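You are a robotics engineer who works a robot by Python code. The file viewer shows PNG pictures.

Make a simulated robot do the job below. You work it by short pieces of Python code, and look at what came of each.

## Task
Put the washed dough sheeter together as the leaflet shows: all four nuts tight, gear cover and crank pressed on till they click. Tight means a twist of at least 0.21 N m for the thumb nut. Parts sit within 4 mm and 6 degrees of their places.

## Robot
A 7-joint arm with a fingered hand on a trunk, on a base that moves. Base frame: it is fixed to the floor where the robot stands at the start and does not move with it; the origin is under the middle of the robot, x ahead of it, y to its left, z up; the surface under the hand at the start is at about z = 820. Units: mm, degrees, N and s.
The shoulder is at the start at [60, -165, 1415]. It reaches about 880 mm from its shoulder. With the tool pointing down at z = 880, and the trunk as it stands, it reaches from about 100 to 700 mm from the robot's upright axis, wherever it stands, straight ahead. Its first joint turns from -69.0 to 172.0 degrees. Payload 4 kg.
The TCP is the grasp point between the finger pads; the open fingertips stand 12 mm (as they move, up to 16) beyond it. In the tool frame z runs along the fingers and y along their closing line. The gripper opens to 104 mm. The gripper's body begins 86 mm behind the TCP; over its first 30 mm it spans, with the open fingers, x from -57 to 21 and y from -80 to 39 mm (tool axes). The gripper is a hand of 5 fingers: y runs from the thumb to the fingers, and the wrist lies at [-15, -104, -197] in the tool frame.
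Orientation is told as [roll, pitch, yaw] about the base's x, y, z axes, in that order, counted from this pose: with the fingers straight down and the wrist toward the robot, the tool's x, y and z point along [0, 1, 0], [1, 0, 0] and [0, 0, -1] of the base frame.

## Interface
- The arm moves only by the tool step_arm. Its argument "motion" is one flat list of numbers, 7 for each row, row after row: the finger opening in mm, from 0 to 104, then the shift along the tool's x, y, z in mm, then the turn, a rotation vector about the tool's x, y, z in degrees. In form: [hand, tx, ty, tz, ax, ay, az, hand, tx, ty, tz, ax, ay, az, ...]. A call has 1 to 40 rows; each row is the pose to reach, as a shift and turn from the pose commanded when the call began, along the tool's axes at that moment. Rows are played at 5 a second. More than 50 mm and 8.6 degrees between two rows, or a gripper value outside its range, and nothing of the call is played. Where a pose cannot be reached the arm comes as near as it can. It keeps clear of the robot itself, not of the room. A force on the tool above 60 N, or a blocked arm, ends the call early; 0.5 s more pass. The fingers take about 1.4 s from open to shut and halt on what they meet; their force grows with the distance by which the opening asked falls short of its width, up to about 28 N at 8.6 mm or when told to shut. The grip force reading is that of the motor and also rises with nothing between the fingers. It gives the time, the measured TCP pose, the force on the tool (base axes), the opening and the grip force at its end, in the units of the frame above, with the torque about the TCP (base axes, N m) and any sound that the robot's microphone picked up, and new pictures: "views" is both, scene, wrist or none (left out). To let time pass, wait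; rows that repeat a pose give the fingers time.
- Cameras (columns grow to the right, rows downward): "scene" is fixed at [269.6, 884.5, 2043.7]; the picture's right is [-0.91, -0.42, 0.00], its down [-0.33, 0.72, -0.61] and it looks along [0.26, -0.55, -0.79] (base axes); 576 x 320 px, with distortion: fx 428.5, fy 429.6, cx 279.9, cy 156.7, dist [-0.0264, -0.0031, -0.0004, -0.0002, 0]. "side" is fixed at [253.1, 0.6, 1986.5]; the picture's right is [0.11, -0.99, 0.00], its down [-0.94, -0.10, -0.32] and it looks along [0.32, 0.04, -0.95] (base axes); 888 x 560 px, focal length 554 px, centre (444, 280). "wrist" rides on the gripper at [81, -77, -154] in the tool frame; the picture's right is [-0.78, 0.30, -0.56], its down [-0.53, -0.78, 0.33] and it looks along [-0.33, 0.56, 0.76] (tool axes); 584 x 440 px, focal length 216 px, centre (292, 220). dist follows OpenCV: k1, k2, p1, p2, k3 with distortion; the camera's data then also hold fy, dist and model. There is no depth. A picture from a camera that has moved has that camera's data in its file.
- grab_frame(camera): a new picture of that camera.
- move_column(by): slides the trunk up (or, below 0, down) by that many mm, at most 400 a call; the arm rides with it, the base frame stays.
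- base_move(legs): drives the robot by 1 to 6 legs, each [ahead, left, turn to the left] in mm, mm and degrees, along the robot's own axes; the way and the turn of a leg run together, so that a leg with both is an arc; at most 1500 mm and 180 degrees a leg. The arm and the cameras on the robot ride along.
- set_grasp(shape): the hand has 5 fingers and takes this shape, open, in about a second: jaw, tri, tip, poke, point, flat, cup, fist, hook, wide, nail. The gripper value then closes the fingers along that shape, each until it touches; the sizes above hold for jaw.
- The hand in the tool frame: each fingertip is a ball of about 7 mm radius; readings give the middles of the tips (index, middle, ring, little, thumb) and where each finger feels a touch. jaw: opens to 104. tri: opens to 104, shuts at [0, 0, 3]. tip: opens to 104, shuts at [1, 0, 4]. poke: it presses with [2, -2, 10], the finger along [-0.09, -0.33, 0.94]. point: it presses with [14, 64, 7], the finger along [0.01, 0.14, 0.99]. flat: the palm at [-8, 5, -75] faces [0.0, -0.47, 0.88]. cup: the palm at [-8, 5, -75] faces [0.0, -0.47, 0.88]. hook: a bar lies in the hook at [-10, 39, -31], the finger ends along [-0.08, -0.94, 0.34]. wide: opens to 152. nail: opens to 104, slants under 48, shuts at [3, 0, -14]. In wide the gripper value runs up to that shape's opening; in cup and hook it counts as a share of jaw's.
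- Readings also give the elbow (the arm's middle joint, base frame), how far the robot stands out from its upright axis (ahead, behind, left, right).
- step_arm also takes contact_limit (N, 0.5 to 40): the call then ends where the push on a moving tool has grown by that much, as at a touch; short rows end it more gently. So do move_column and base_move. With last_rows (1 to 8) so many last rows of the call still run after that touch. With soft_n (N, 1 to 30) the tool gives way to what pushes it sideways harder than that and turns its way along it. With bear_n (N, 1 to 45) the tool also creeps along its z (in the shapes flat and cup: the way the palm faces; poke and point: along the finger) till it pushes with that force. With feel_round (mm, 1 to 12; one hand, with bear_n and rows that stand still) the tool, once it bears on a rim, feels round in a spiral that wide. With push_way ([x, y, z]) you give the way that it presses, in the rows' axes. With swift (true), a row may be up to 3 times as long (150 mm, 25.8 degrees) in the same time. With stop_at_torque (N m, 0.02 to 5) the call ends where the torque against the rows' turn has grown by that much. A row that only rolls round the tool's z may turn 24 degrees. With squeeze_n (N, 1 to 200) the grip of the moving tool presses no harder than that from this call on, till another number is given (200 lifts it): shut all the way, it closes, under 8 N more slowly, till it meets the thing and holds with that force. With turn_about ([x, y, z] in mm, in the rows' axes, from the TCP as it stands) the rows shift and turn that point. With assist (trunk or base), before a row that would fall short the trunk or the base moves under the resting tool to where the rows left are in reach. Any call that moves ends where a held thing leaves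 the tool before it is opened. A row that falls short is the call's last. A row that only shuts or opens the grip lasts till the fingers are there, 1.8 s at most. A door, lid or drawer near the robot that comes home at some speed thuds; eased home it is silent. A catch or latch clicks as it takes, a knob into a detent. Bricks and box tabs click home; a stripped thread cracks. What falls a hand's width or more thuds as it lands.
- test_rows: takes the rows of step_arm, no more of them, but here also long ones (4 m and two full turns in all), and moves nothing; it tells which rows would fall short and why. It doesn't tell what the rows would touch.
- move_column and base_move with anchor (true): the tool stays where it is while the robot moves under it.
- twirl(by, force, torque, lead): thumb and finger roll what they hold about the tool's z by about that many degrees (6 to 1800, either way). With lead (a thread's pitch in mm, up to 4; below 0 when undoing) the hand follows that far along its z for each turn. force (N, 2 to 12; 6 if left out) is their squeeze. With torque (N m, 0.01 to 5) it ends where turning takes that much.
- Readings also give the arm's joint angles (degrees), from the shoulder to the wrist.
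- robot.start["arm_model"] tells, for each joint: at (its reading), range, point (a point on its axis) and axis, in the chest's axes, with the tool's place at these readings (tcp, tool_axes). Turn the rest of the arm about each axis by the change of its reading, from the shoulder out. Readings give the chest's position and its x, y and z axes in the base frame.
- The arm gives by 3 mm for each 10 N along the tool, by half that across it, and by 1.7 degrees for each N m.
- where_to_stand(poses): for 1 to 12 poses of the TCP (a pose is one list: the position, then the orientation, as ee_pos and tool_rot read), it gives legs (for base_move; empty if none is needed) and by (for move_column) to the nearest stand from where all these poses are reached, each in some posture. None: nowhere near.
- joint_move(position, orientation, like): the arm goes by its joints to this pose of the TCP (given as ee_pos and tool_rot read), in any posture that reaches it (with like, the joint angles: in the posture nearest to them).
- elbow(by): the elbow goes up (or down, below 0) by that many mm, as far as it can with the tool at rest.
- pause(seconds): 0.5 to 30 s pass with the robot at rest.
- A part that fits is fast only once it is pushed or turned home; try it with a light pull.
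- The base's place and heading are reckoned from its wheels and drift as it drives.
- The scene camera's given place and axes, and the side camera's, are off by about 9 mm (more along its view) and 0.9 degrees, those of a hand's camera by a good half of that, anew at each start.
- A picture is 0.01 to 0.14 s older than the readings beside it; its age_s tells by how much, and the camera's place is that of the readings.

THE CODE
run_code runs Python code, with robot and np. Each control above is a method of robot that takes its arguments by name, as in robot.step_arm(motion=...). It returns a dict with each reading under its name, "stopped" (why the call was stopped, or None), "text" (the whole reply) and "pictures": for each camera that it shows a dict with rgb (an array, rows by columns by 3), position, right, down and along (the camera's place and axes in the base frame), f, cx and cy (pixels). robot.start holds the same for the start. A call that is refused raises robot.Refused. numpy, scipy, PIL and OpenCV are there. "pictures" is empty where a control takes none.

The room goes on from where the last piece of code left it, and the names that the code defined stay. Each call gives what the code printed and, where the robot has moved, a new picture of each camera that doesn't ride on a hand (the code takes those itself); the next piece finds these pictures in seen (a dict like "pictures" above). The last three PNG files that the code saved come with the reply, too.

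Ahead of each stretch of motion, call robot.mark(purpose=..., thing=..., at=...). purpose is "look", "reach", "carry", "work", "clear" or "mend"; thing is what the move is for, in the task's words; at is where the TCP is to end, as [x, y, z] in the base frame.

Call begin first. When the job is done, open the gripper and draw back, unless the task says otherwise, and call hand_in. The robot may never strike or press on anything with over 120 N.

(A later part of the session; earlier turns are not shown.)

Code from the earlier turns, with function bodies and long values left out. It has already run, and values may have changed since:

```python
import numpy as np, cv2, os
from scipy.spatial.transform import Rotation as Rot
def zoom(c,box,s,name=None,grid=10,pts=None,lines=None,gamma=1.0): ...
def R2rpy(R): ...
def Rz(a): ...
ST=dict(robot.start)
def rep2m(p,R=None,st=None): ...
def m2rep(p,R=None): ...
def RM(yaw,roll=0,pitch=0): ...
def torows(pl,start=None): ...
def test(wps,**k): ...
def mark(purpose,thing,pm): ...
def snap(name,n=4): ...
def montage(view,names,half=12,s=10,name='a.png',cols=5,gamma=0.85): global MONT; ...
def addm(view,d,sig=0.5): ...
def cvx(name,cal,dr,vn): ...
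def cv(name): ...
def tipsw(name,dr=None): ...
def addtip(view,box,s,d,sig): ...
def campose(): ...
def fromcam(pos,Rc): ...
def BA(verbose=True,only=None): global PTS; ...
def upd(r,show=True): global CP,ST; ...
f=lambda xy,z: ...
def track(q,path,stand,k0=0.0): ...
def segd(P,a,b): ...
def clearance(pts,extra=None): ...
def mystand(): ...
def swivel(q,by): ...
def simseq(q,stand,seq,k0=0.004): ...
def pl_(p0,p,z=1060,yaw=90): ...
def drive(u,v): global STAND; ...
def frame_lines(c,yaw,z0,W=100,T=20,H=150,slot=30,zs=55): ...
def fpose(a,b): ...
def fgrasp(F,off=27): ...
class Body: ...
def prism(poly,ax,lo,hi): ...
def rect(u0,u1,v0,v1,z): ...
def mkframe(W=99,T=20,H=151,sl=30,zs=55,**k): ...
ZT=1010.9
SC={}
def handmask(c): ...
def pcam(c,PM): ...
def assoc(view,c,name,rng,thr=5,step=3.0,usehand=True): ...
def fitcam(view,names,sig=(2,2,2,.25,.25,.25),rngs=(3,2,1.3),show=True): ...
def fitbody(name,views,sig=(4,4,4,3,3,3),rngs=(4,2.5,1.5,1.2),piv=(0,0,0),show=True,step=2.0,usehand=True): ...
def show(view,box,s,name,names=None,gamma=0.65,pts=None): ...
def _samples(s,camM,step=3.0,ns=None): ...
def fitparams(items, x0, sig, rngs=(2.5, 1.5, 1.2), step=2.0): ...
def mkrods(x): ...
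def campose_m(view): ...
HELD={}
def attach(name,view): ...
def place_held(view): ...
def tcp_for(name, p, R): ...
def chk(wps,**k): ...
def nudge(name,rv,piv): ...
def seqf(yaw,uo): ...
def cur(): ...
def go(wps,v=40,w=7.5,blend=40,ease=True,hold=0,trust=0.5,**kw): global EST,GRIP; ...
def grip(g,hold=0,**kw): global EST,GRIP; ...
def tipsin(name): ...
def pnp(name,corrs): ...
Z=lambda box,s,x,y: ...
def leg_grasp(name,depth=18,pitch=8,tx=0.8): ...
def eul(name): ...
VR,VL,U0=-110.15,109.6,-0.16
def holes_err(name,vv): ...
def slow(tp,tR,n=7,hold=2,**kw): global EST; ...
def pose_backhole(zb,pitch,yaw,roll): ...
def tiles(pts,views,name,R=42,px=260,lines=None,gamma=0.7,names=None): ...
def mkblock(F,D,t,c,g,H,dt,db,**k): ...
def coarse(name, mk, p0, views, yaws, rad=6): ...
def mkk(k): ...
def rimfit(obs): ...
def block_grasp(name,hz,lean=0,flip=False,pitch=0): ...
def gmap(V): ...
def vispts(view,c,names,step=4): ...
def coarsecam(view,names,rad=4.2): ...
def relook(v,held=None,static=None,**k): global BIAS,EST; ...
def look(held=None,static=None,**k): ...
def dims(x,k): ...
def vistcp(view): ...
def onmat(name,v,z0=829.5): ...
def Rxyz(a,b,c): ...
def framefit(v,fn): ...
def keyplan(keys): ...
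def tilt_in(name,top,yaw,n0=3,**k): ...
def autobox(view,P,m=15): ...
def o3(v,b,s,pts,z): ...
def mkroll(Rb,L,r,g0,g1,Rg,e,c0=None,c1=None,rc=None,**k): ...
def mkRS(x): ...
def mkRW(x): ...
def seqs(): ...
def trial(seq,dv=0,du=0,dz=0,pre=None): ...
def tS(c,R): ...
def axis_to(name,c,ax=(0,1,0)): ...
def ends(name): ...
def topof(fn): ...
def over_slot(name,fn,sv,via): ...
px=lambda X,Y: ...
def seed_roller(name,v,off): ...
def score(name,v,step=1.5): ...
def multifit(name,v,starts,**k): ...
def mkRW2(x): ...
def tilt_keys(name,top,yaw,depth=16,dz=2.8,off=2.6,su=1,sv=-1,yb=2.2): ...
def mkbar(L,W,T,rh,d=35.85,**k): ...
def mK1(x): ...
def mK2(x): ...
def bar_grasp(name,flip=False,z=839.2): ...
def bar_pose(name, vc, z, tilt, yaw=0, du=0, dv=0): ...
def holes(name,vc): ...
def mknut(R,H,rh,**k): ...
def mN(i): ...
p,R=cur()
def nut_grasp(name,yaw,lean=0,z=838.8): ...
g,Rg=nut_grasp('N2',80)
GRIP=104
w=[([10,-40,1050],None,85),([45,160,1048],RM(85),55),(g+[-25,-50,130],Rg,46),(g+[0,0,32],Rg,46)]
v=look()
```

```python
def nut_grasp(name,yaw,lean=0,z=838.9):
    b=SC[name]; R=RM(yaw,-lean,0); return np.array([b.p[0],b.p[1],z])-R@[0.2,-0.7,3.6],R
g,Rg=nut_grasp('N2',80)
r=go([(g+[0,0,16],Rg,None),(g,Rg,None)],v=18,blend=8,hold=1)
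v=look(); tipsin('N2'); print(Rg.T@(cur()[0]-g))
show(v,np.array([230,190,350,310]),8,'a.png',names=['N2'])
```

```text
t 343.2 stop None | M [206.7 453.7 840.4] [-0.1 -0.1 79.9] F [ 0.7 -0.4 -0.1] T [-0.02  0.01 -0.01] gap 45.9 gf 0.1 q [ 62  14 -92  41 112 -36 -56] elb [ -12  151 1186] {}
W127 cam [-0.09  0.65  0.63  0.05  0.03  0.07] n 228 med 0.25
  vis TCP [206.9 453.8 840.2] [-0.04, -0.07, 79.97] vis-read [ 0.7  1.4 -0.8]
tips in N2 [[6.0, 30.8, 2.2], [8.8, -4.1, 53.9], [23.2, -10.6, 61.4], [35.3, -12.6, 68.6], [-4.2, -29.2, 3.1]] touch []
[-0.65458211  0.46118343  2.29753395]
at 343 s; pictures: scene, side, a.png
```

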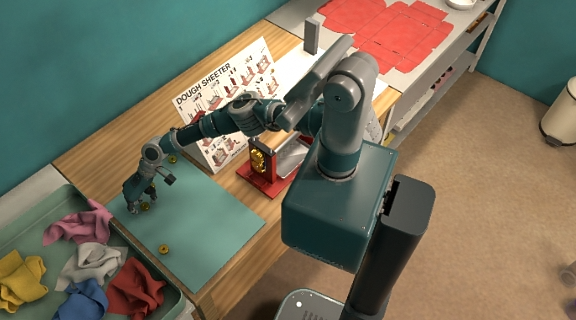

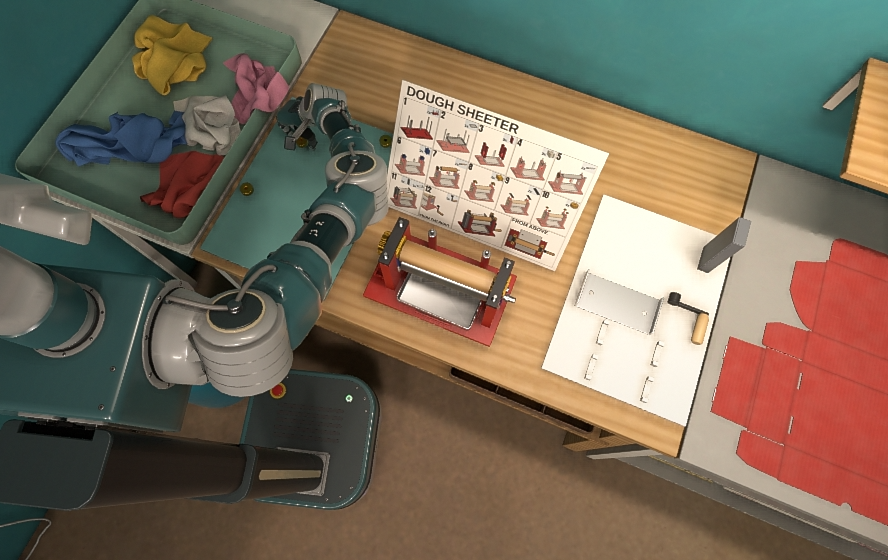

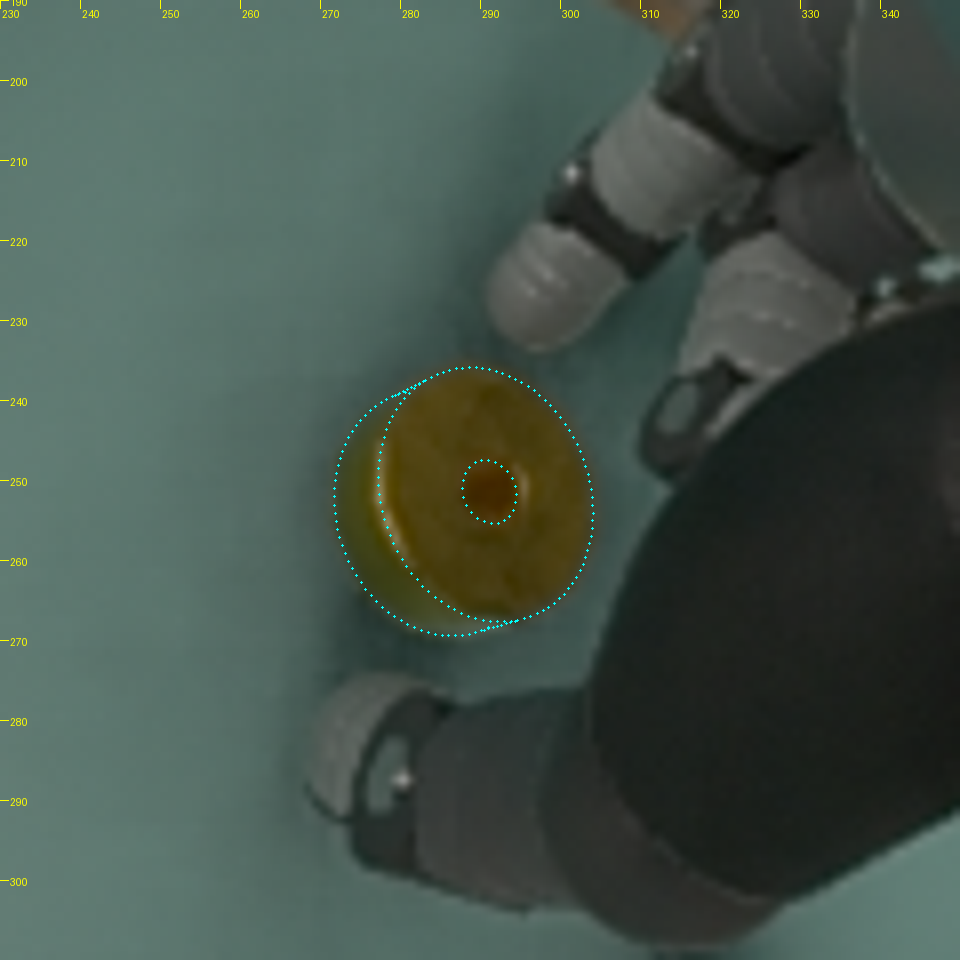

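```python
def close_at(g,Rg,sq,op=None):
    global GRIP
    r=upd(robot.step_arm(motion=torows([(g,Rg,op or GRIP),(g,Rg,0),(g,Rg,0)]),squeeze_n=sq)); GRIP=0; return r
r=close_at(g,Rg,10,op=40)
STATIC=['base','rods','matL','leaf','FB','N1','N3','N4']
v=look(); fitbody('N2',[v],sig=(2,2,.3,2,2,.1),rngs=(2.5,1.5,1.2),step=1.0); attach('N2',v); tipsin('N2'); print(ST['fingertips'])
tp,tR=vistcp(v); print('in hand',np.round(tR.T@(SC['N2'].p-tp),2))
show(v,np.array([230,190,350,310]),8,'a.png',names=['N2'])
```

```text
t 345.3 stop None | M [205.7 454.7 841.8] [-0.1 -0.1 80. ] F [ 0.1  0.3 -0.1] T [0.   0.   0.01] gap 25.5 gf 9.5 q [ 62  15 -92  42 111 -36 -55] elb [ -12  154 1188] {'mean force': [0.02, 0.13, -0.15], 'touch': [[-0.8, 15.4, 4.6], None, None, None, [1.0, -12.9, 2.9]]}
W128 cam [ 1.38  1.05 -0.66  0.07  0.03 -0.07] n 161 med 0.24
  vis TCP [206.7 454.  842.7] [-0.05, -0.08, 80.0] vis-read [1.7 0.7 0.1]
N2 p [206.27 454.5  833.56] rpy [ 0.15 -0.53 -0.  ] n 154 med 0.19 sd [0.3  0.36 0.36 1.52 1.16 0.1 ]
tips in N2 [[4.2, 18.0, 5.0], [8.9, -5.2, 63.4], [24.9, -11.1, 71.0], [35.3, -13.7, 75.6], [-3.0, -18.5, 4.8]] touch [[4.0, 14.5, 4.5], None, None, None, [-2.7, -13.0, 6.3]]
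[[-0.4, 18.8, 4.1], [-8.6, -3.4, -54.3], [-25.3, -6.4, -62.0], [-36.0, -7.2, -66.7], [0.3, -18.4, 4.4]]
in hand [0.57 0.39 9.14]
at 345 s; pictures: scene, side, a.png
```

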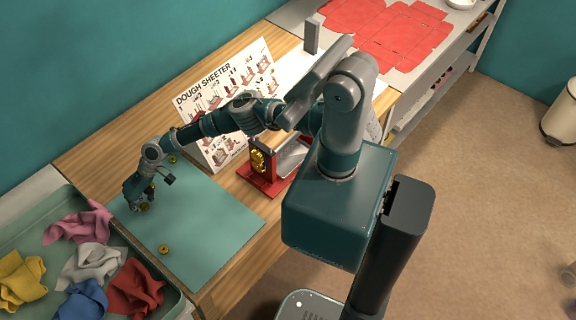

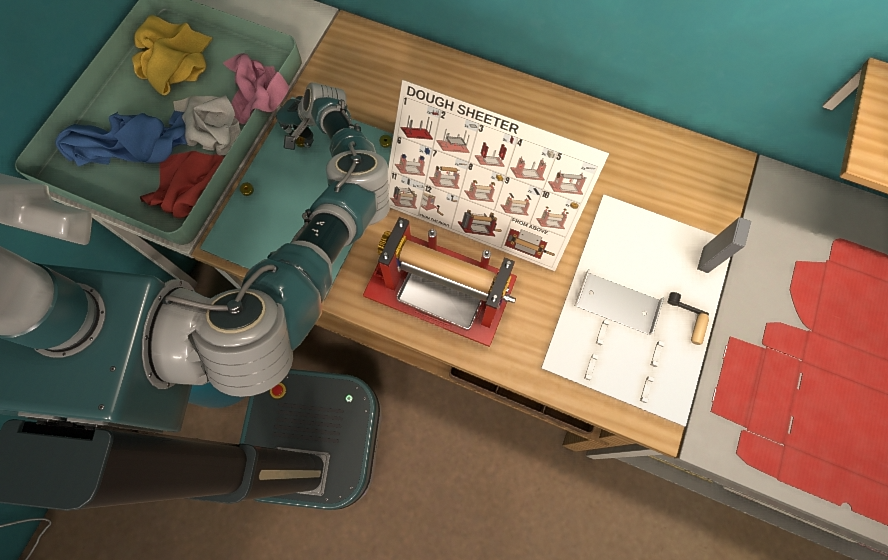

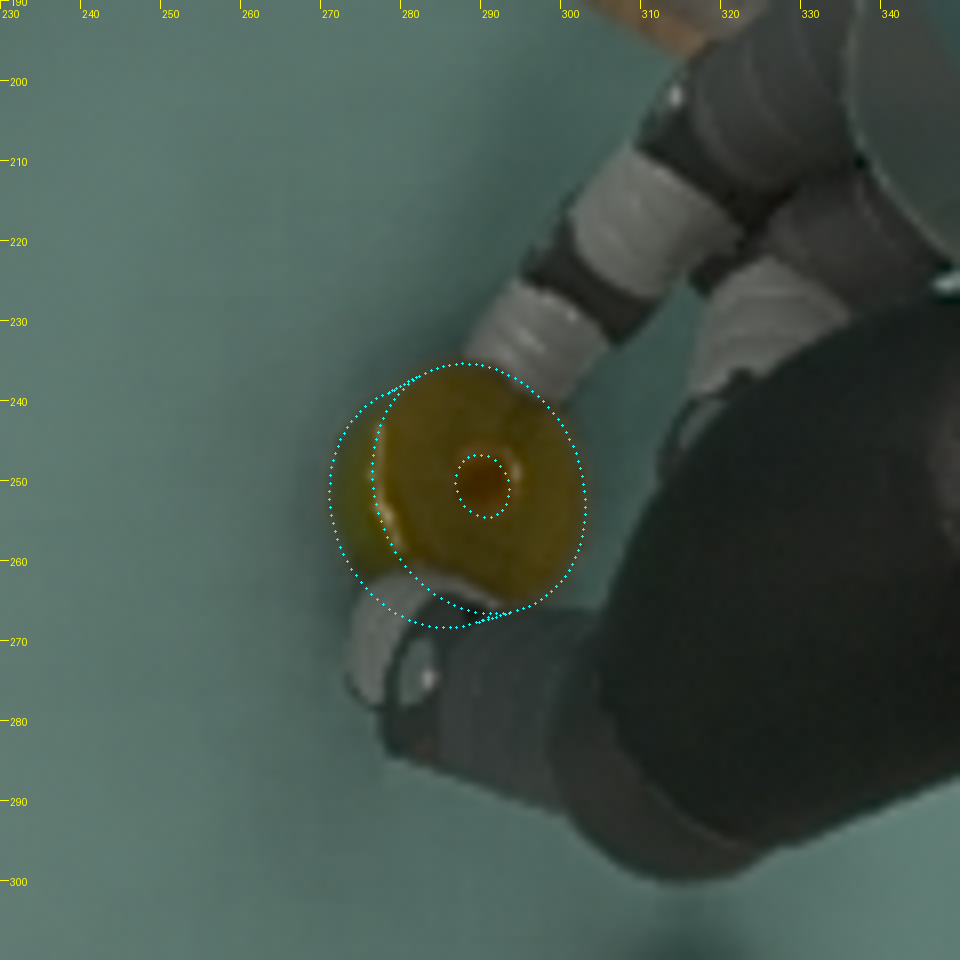

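```python
HUB=4.6
RODS={'LR':(U0+35.85,VL),'LF':(U0-35.85,VL),'RR':(U0+35.85,VR),'RF':(U0-35.85,VR)}
def nut_pose(name,rod,h,yaw=None):
    # hub's underside h above the rod's tip, nut level
    b=SC[name]; a=b.R[:,2]; D=Rot.from_rotvec(np.cross(a,[0,0,1.])).as_matrix()
    if yaw is not None: D=Rz(yaw-R2rpy(cur()[1])[2])@D
    return tcp_for(name,(RODS[rod][0],RODS[rod][1],ZT+h+HUB),D@b.R)
def nuterr(name,rod):
    b=SC[name]; e=b.p-b.R[:,2]*HUB-[RODS[rod][0],RODS[rod][1],ZT]; print(name,'hub-tip',np.round(e,2),'axis',np.round(np.degrees(b.R[:2,2]),1)); return e
SC['N2'].R=np.eye(3); attach('N2',v)
mark('carry','first nut',[36,110,1020])
p,R=cur(); pk,Rk=nut_pose('N2','LR',8,yaw=80)
w=[(p+[-3,-3,70],None,None),([100,250,1030],None,None),(pk+[4,16,16],Rk,None),(pk,Rk,None)]
chk(w,v=45); r=go(w,v=45,hold=2)
STM=['base','rods','leaf','FA','FB','matL','RS','RW','K1','K2']
v=look('N2',static=STM,sig=(1,1,.3,1.5,1.5,.1),rngs=(2,1.5,1.2),step=1.0); nuterr('N2','LR')
show(v,np.array([215,190,335,310]),9,'a.png',names=['N2','K2','FB','rods'])
```

```text
rows 13 err 0 clear 94 lim 27 [ 73  91 -95 116 113 -44 -55] | every row is in reach
t 348.6 stop None | M [  34.   110.7 1034.6] [-0.1 -0.2 80. ] F [ 0.   0.6 -0.2] T [0.   0.   0.01] gap 25.7 gf 10.5 q [  79   91 -100  117  110  -44  -52] elb [-206 -189 1338] {'mean force': [-0.04, -0.08, -0.88], 'touch': [[-0.9, 14.7, 3.7], None, None, None, [0.6, -13.2, 3.2]]}
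W129 cam [ 0.88 -0.09  0.3   0.17 -0.2   0.01] n 618 med 0.3
  vis TCP [  32.8  111.6 1035. ] [-0.24, -0.14, 79.81] vis-read [0.1 1.9 0.2]
N2 p [  32.96  112.29 1025.91] rpy [-2.68  1.2  -0.21] n 161 med 0.2 sd [0.29 0.34 0.3  1.72 1.16 0.1 ]
N2 hub-tip [-2.83  2.48 10.41] axis [1.2 2.7]
at 349 s; pictures: scene, side, a.png
```

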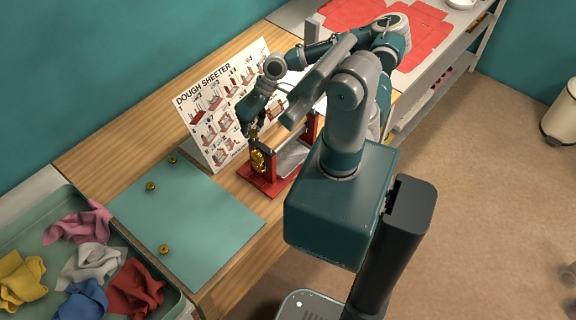

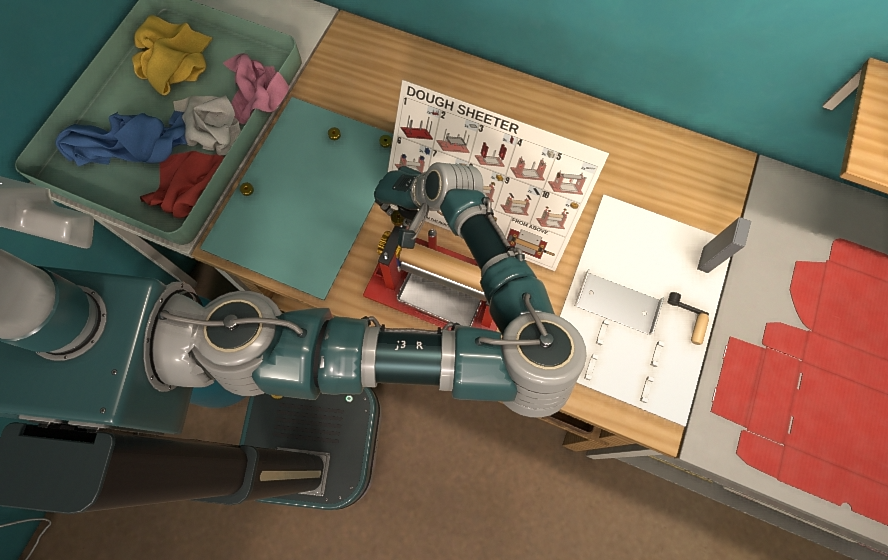

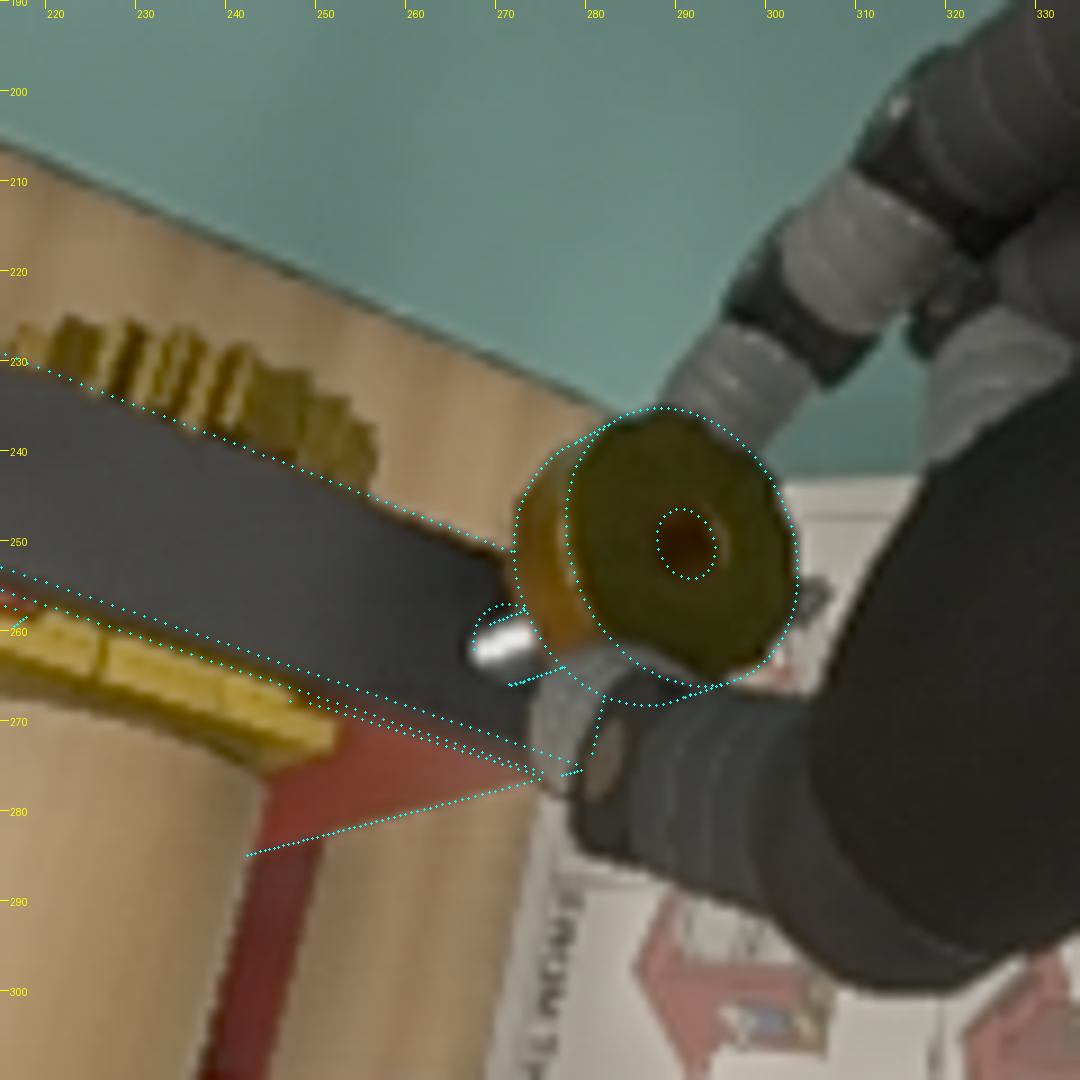

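```python
def fitnut(name,v,zin=9.1):
    tp,tR=vistcp(v); b=SC[name]; q=tR.T@(b.p-tp); q[2]=zin; b.p=tp+tR@q; b.R=tR@np.diag([1,-1,-1.])
    fitbody(name,[v],sig=(1,1,.15,.15,.15,.1),rngs=(2,1.5,1.2),step=1.0,show=False); attach(name,v); print('in hand',np.round(tR.T@(b.p-tp),2))
fitnut('N2',v); nuterr('N2','LR')
pk,Rk=nut_pose('N2','LR',1.5)
r=slow(pk,Rk,n=3,hold=2)
v=look(static=STM); fitnut('N2',v); nuterr('N2','LR')
show(v,np.array([215,190,335,310]),9,'a.png',names=['N2','K2','FB','rods'])
```

```text
in hand [-0.13  1.08  9.11]
N2 hub-tip [-2.47  3.11 10.42] axis [-0.2 -0.1]
t 349.9 stop None | M [  37.2  107.5 1025.7] [ 0.3  0.2 80. ] F [-0.3  0.3 -0.5] T [ 0.02 -0.01 -0.01] gap 25.7 gf 10.8 q [  78   90 -100  116  111  -44  -54] elb [-200 -189 1336] {'mean force': [-0.16, 0.06, -0.53], 'touch': [[-1.3, 15.1, 3.7], None, None, None, [0.6, -12.8, 2.6]]}
W130 cam [ 0.08 -1.33 -0.75  0.06 -0.27 -0.  ] n 619 med 0.29
  vis TCP [  36.5  107.9 1026.2] [0.13, 0.22, 79.82] vis-read [-0.2  1.9  0.5]
in hand [-0.13  1.12  9.12]
N2 hub-tip [ 1.05 -0.7   1.58] axis [0.2 0.2]
at 350 s; pictures: scene, side, a.png
```

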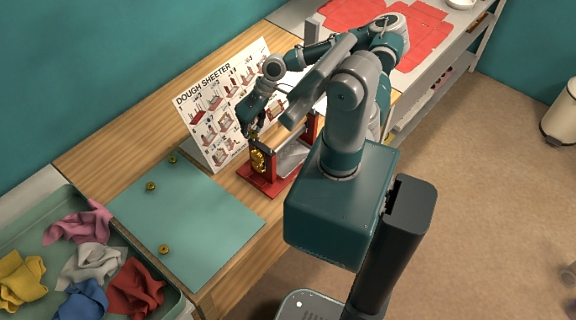

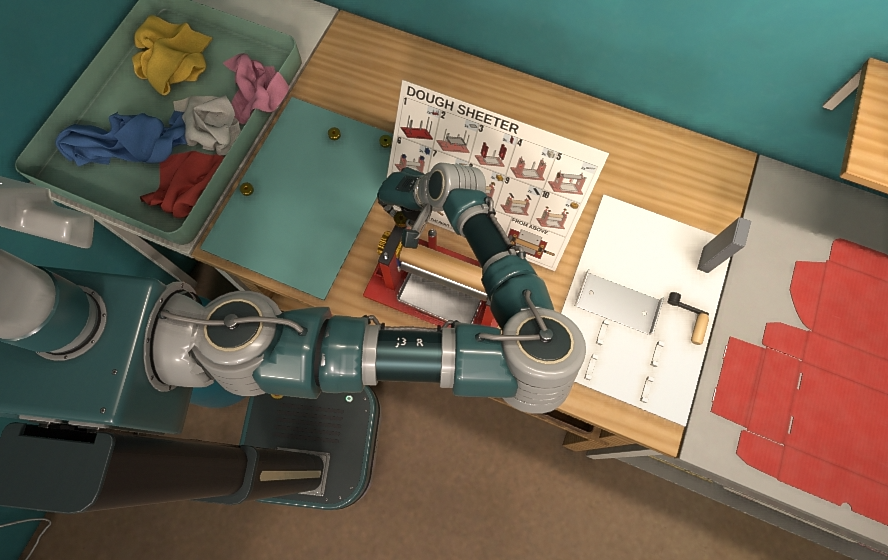

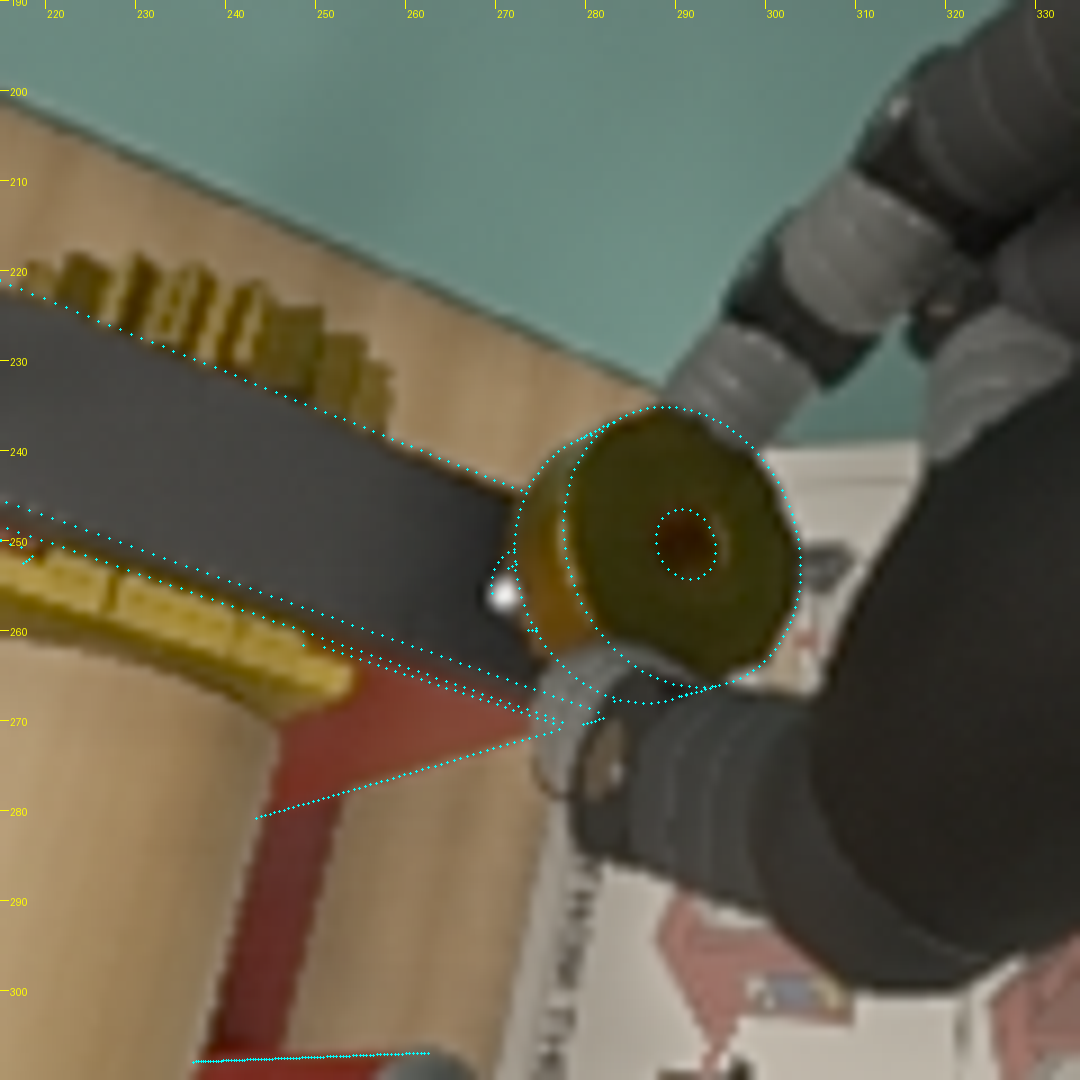

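```python
keys=[(nut_pose('N2','LR',0.8),1),(nut_pose('N2','LR',-4),3),(nut_pose('N2','LR',-14),4)]
r=upd(robot.step_arm(motion=torows(keyplan(keys)),contact_limit=3))
v=look(static=STM); fitnut('N2',v); nuterr('N2','LR')
show(v,np.array([215,190,335,310]),9,'a.png',names=['N2','K2','FB','rods']); print(r['text'][-300:])
```

```text
t 352.2 stop stopped in row 8: the force on the tool changed by as much as was asked; the commanded pose now lies on the row's line, as far along as the tool got | M [  36.7  108.8 1013.5] [ 0.1 -0.2 80. ] F [-1.7  1.3  0.1] T [0.02 0.04 0.05] gap 24.6 gf 10.8 q [  77   89 -101  115  112  -42  -56] elb [-195 -188 1334] {'touch': [[0.0, 14.7, 4.1], None, None, None, [1.6, -14.1, 2.7]], 'stopped in row 8': "the force on the tool changed by as much as was asked; the commanded pose now lies on the row's line, as far along as the tool got"}
W131 cam [-1.32 -1.66 -0.98  0.06 -0.21 -0.09] n 570 med 0.29
  vis TCP [  36.3  109.3 1013.9] [-0.05, -0.23, 79.87] vis-read [-0.3  2.3  0.7]
in hand [0.95 0.48 9.13]
N2 hub-tip [ -0.18   0.4  -10.75] axis [-0.1 -0.2]
454.0, 240.0, 240.0, 573.0]
chest position: [301.9, 407.7, 1344.7]
chest axes: [[1.0, -0.0015, -0.0009], [0.0015, 1.0, 0.0034], [0.0009, -0.0034, 1.0]]
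stopped in row 8: the force on the tool changed by as much as was asked; the commanded pose now lies on the row's line, as far along as the tool got
at 352 s; pictures: scene, side, a.png
```

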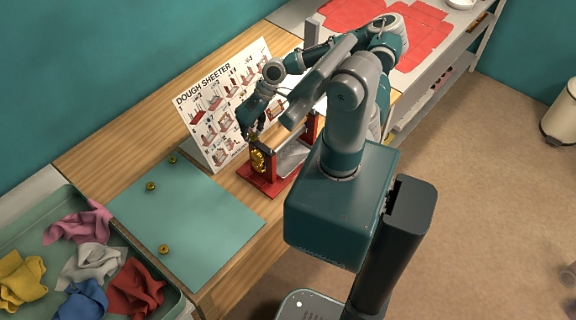

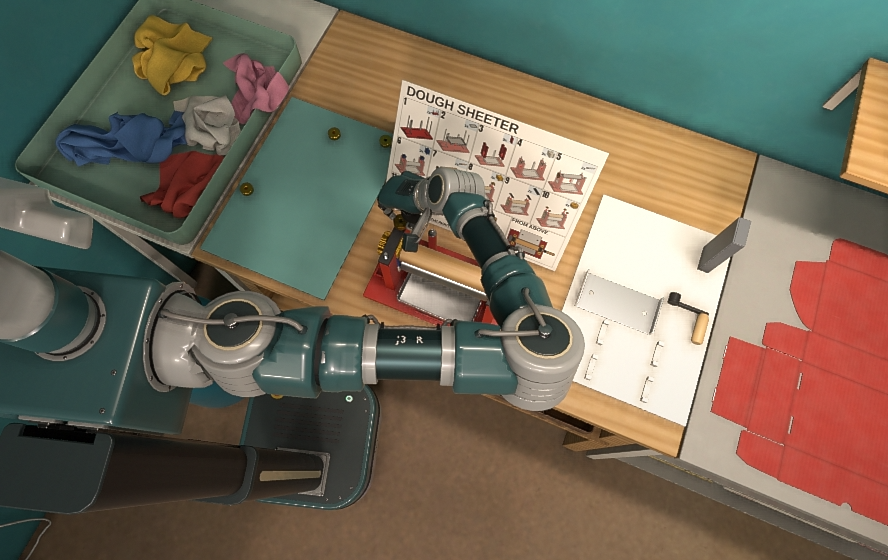

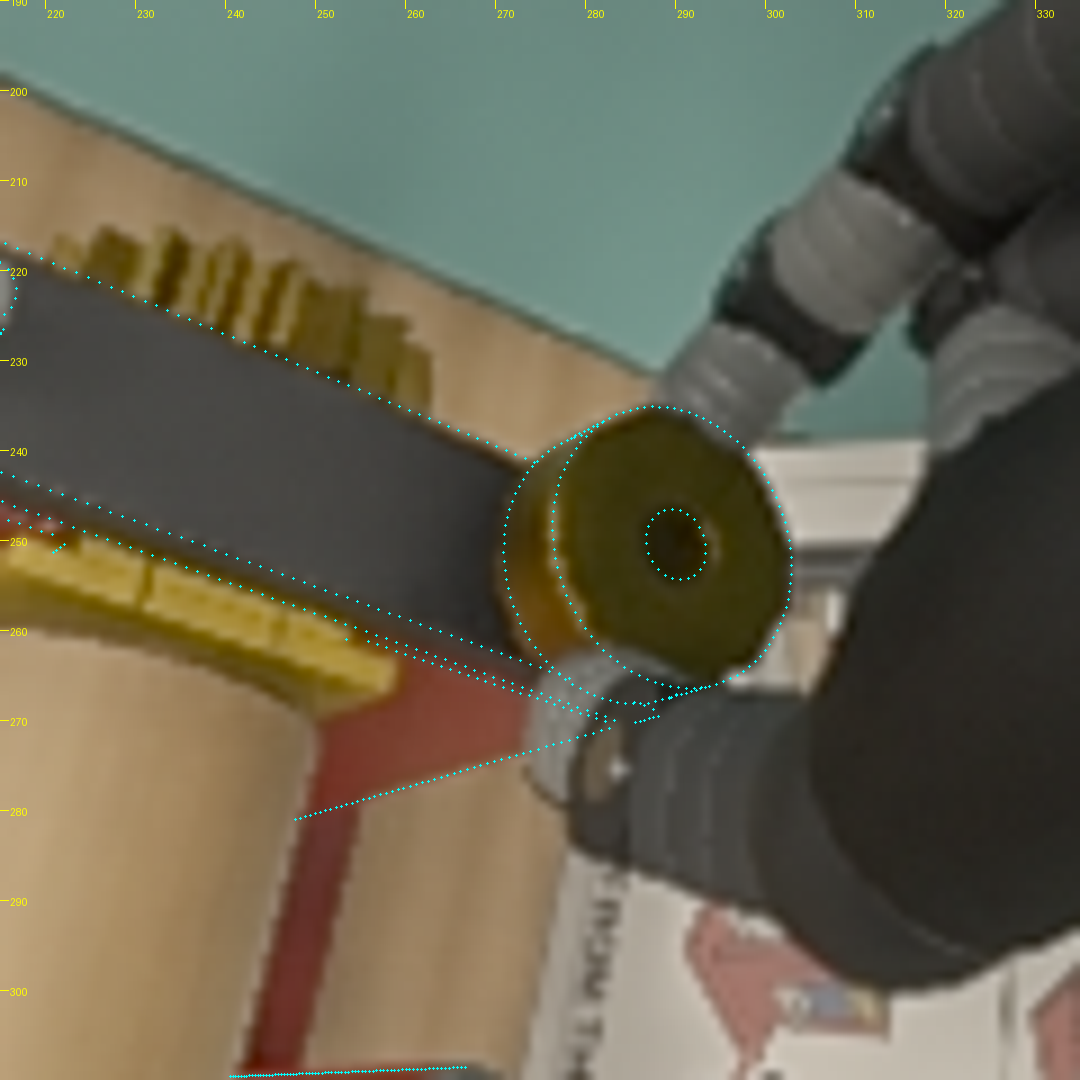

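```python
mark('work','first nut',[36,110,1008])
r=robot.twirl(by=720,force=6,torque=0.28,lead=1.6); upd(r); print(r['text'])
HELD.clear()
v=look(static=STM)
def fit_on_rod(name,rod,views,z0):
    b=SC[name]; b.p=np.array([RODS[rod][0],RODS[rod][1],z0]); b.R=np.eye(3)
    fitbody(name,views,sig=(.15,.15,4,.3,.3,.1),rngs=(3,2,1.5,1.2),step=1.0,show=False); print(name,'disc bottom',np.round(b.p,2),'hub above bar',round(b.p[2]-HUB-993.4,2))
fit_on_rod('N2','LR',[v],1002)
show(v,np.array([215,190,335,310]),9,'a.png',names=['N2','K2','FB','rods'])
```

```text
t 386.3 stop None | M [  37.2  108.9 1011.4] [ 0.1 -0.2 80. ] F [ 0.5 -0.2  0.1] T [-0.   -0.02  0.02] gap 33.9 gf 0.1 q [  76   89 -101  114  112  -41  -56] elb [-193 -186 1336] {'fingers rolled': 720.0, 'strokes': 17}
time_s: 386.3
ee_pos: [688.7, 123.1, 1010.4]
tool_rot: [0.1, -0.2, 63.5]
ft_force: [0.4, -0.3, 0.1]
torque: [-0.01, -0.02, 0.02]
finger_gap: 33.9
grip_force: 0.1
shape: tip
fingertips: [[6.0, 23.1, 3.8], [-9.4, -2.3, -51.5], [-24.5, -5.7, -58.3], [-37.5, -6.8, -65.6], [-5.8, -22.5, 3.3]]
joint angles: [76.4, 89.1, -100.9, 114.5, 111.5, -41.2, -55.7]
elbow: [385.4, -92.8, 1336.1]
trunk travel left (down, up): [-838.0, 72.0]
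robot x, y, heading: [301.3, 414.2, -0.3]
stands out: [455.0, 240.0, 240.0, 574.0]
chest position: [302.4, 407.2, 1344.7]
chest axes: [[1.0, -0.0015, -0.0012], [0.0015, 1.0, 0.0038], [0.0012, -0.0038, 1.0]]
fingers rolled: 720.0
strokes: 17
W132 cam [-1.06 -0.86  0.23  0.16 -0.17 -0.04] n 581 med 0.29
  vis TCP [  36.8  108.5 1010.9] [-0.09, -0.19, 79.79] vis-read [-0.6  1.6  0.1]
N2 disc bottom [  35.68  109.97 1001.23] hub above bar 3.23
at 386 s; pictures: scene, side, a.png
```

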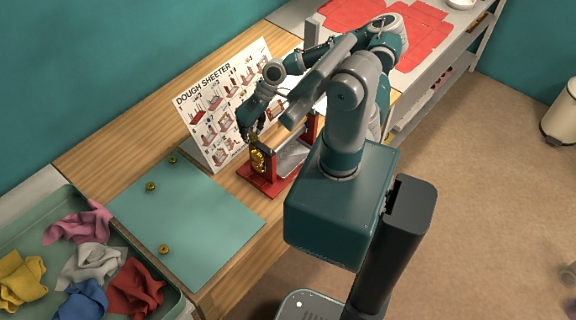

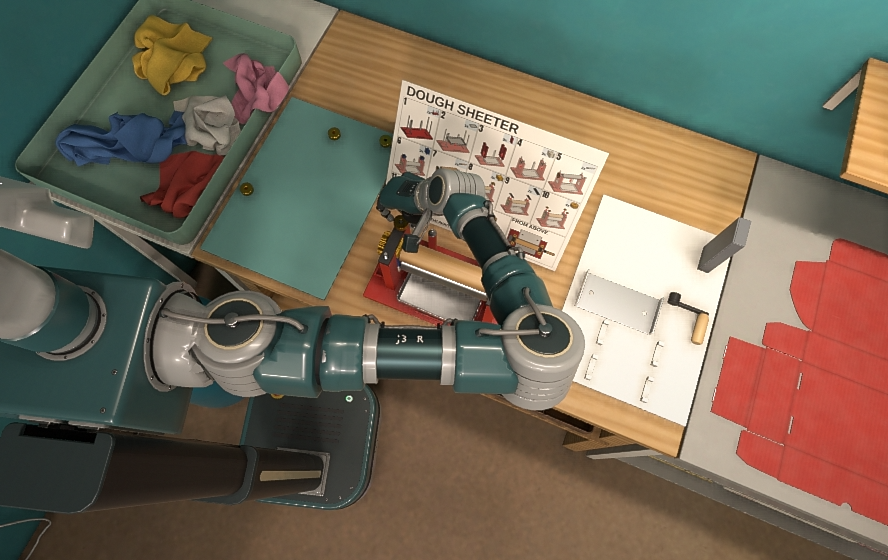

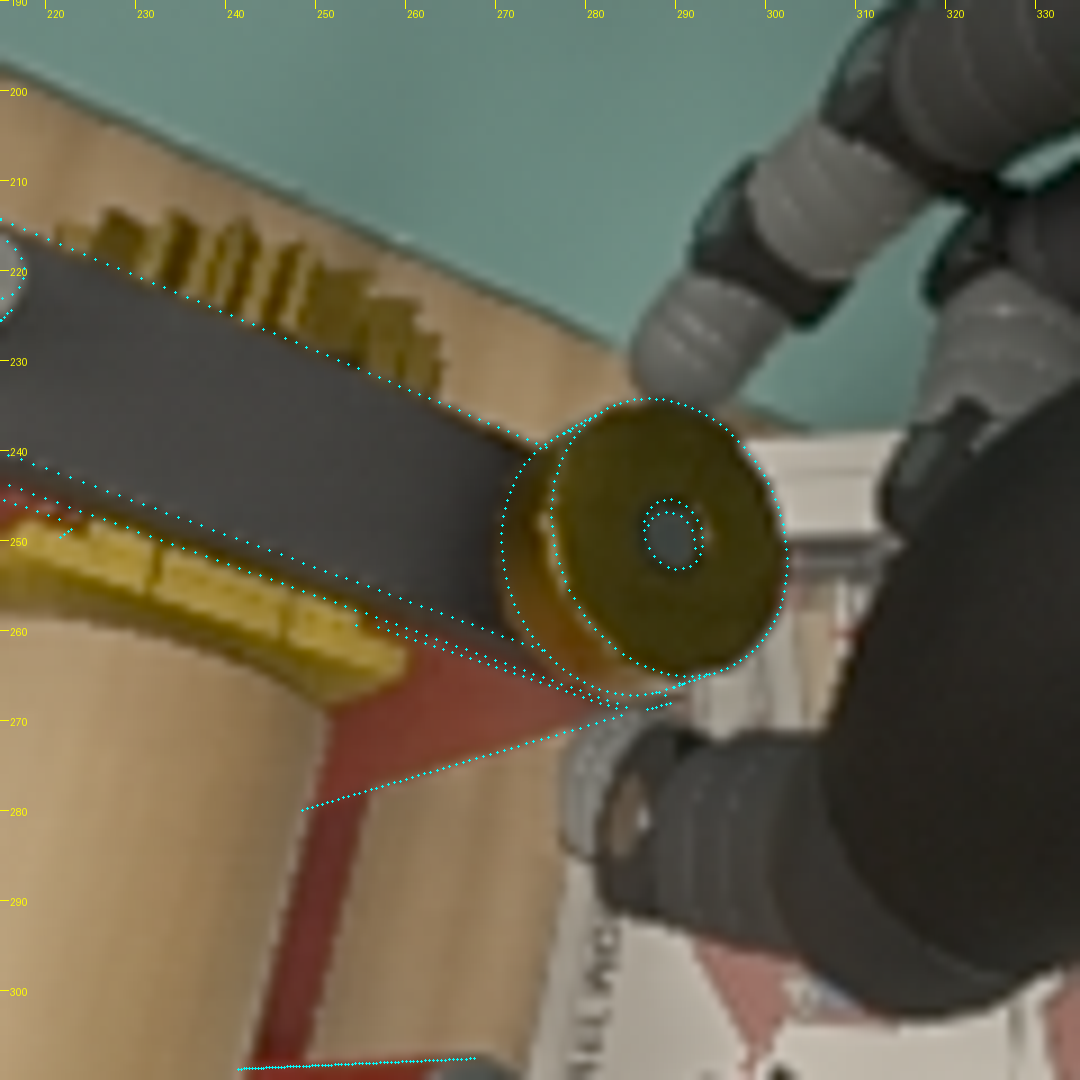

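```python
r=robot.twirl(by=1080,force=6,torque=0.28,lead=1.75); upd(r); print(r['text'].split('chest axes')[1])
v=look(static=STM); fit_on_rod('N2','LR',[v],999)
show(v,np.array([215,190,335,310]),9,'a.png',names=['N2','K2','FB','rods'])
```

```text
t 470.3 stop the twist at the wrist rose to the torque asked for | M [  25.3  109.3 1008. ] [  1.5  -1.5 153.5] F [0.  0.6 0.6] T [ 0.    0.   -0.04] gap 57.1 gf 0.1 q [  52   67  -64   97  110  -96 -110] elb [-111 -128 1254] {'mean force': [-0.75, -0.23, -0.25], 'fingers rolled': 401.0, 'strokes': 12}
: [[1.0, -0.0014, -0.0019], [0.0014, 1.0, 0.0036], [0.0019, -0.0036, 1.0]]
fingers rolled: 401.0
strokes: 12
stopped: the twist at the wrist rose to the torque asked for
W133 cam [ 2.89 -0.05 -0.24  0.2   0.12 -0.1 ] n 585 med 0.27
  vis TCP [  25.6  109.2 1008.8] [1.56, -1.3, 153.36] vis-read [-0.2  1.6  1. ]
N2 disc bottom [  35.44  108.5  1002.43] hub above bar 4.43
at 470 s; pictures: scene, side, a.png
```

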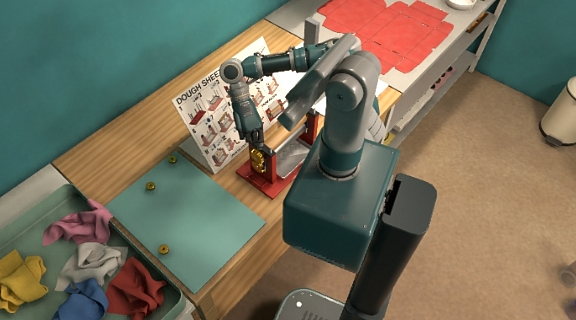

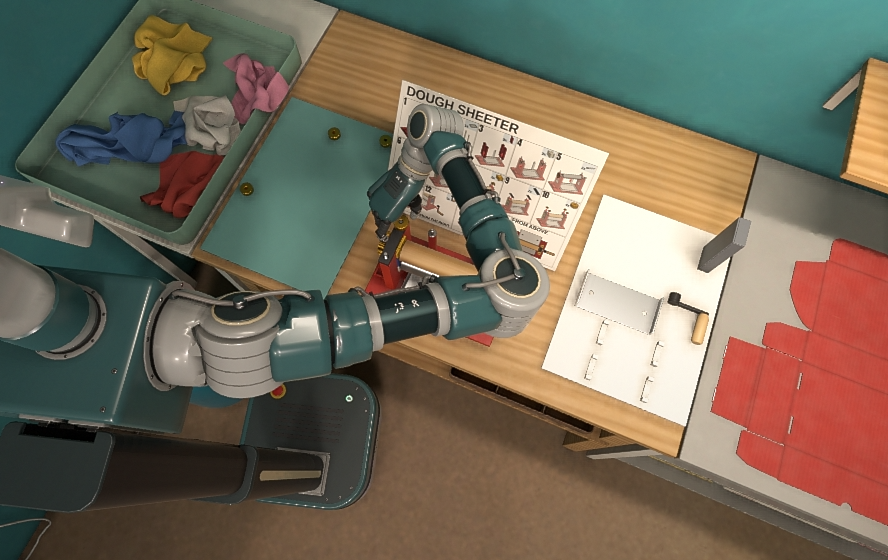

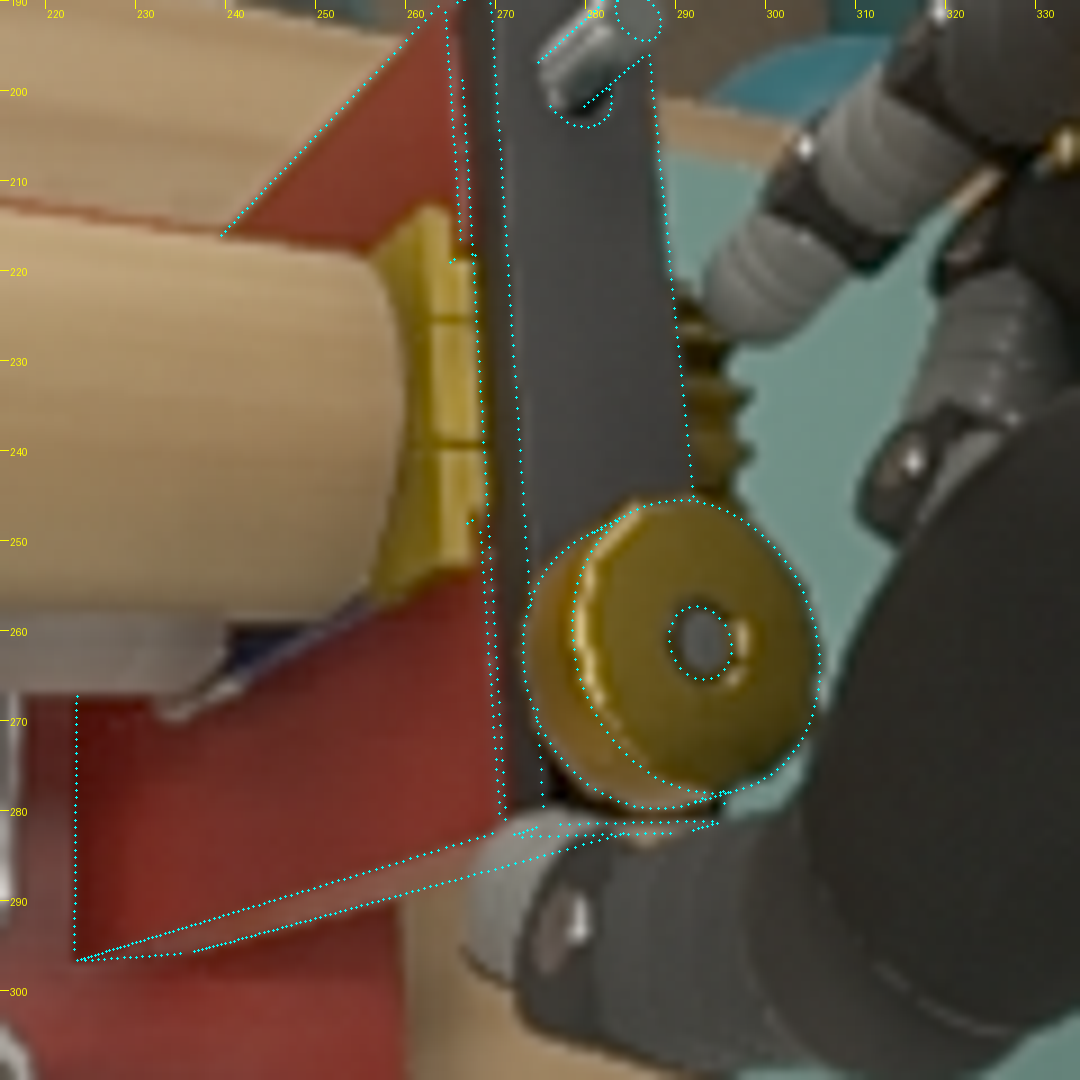

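```python
print(r['text'])
bx=np.array([262,232,322,292]); zoom(cv(v),bx,16,'a.png',gamma=0.6)
for vv in('W131','W132','W133'):
    b=SC['N2']; b.p=np.array([35.7,109.6,1001.]); b.R=np.eye(3)
    if vv=='W131': b.p[2]=1004.7
    fitbody('N2',[vv],sig=(1,1,4,.3,.3,.1),rngs=(3,2,1.5,1.2),step=1.0)
snap('Sx'); snap('Cx'); zoom(cv('Cx'),np.array([235,115,295,175]),16,'b.png',gamma=0.7)
bx=np.array([258,222,318,282]); zoom(cv('W132'),bx,16,'c.png',gamma=0.6)
```

```text
time_s: 470.3
ee_pos: [678.0, 127.5, 1008.0]
tool_rot: [1.5, -1.6, 137.0]
ft_force: [0.2, 0.6, 0.6]
mean force: [-0.75, -0.23, -0.25]
torque: [0.0, 0.0, -0.04]
finger_gap: 57.1
grip_force: 0.1
shape: tip
fingertips: [[0.3, 36.5, 3.8], [-7.7, -4.2, -47.9], [-24.3, -7.3, -55.9], [-36.6, -7.9, -62.3], [1.1, -36.8, 3.0]]
joint angles: [51.5, 67.2, -64.5, 97.2, 110.2, -96.0, -109.6]
elbow: [480.5, -59.6, 1254.1]
trunk travel left (down, up): [-838.0, 72.0]
robot x, y, heading: [301.3, 414.3, -0.3]
stands out: [531.0, 240.0, 240.0, 547.0]
chest position: [301.9, 406.9, 1342.1]
chest axes: [[1.0, -0.0014, -0.0019], [0.0014, 1.0, 0.0036], [0.0019, -0.0036, 1.0]]
fingers rolled: 401.0
strokes: 12
stopped: the twist at the wrist rose to the torque asked for
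N2 p [  34.7   109.21 1005.47] rpy [ 0.03 -0.04 -0.  ] n 152 med 0.23 sd [0.73 0.63 1.31 0.32 0.33 0.1 ]
N2 p [  35.03  109.58 1001.55] rpy [-0.04 -0.32  0.  ] n 208 med 0.26 sd [0.68 0.48 1.1  0.32 1.05 0.1 ]
N2 p [  35.58  107.92 1003.29] rpy [-0.06 -0.11  0.  ] n 225 med 0.24 sd [0.23 0.63 0.96 0.36 0.51 0.1 ]
at 470 s; pictures: a.png, b.png, c.png
```

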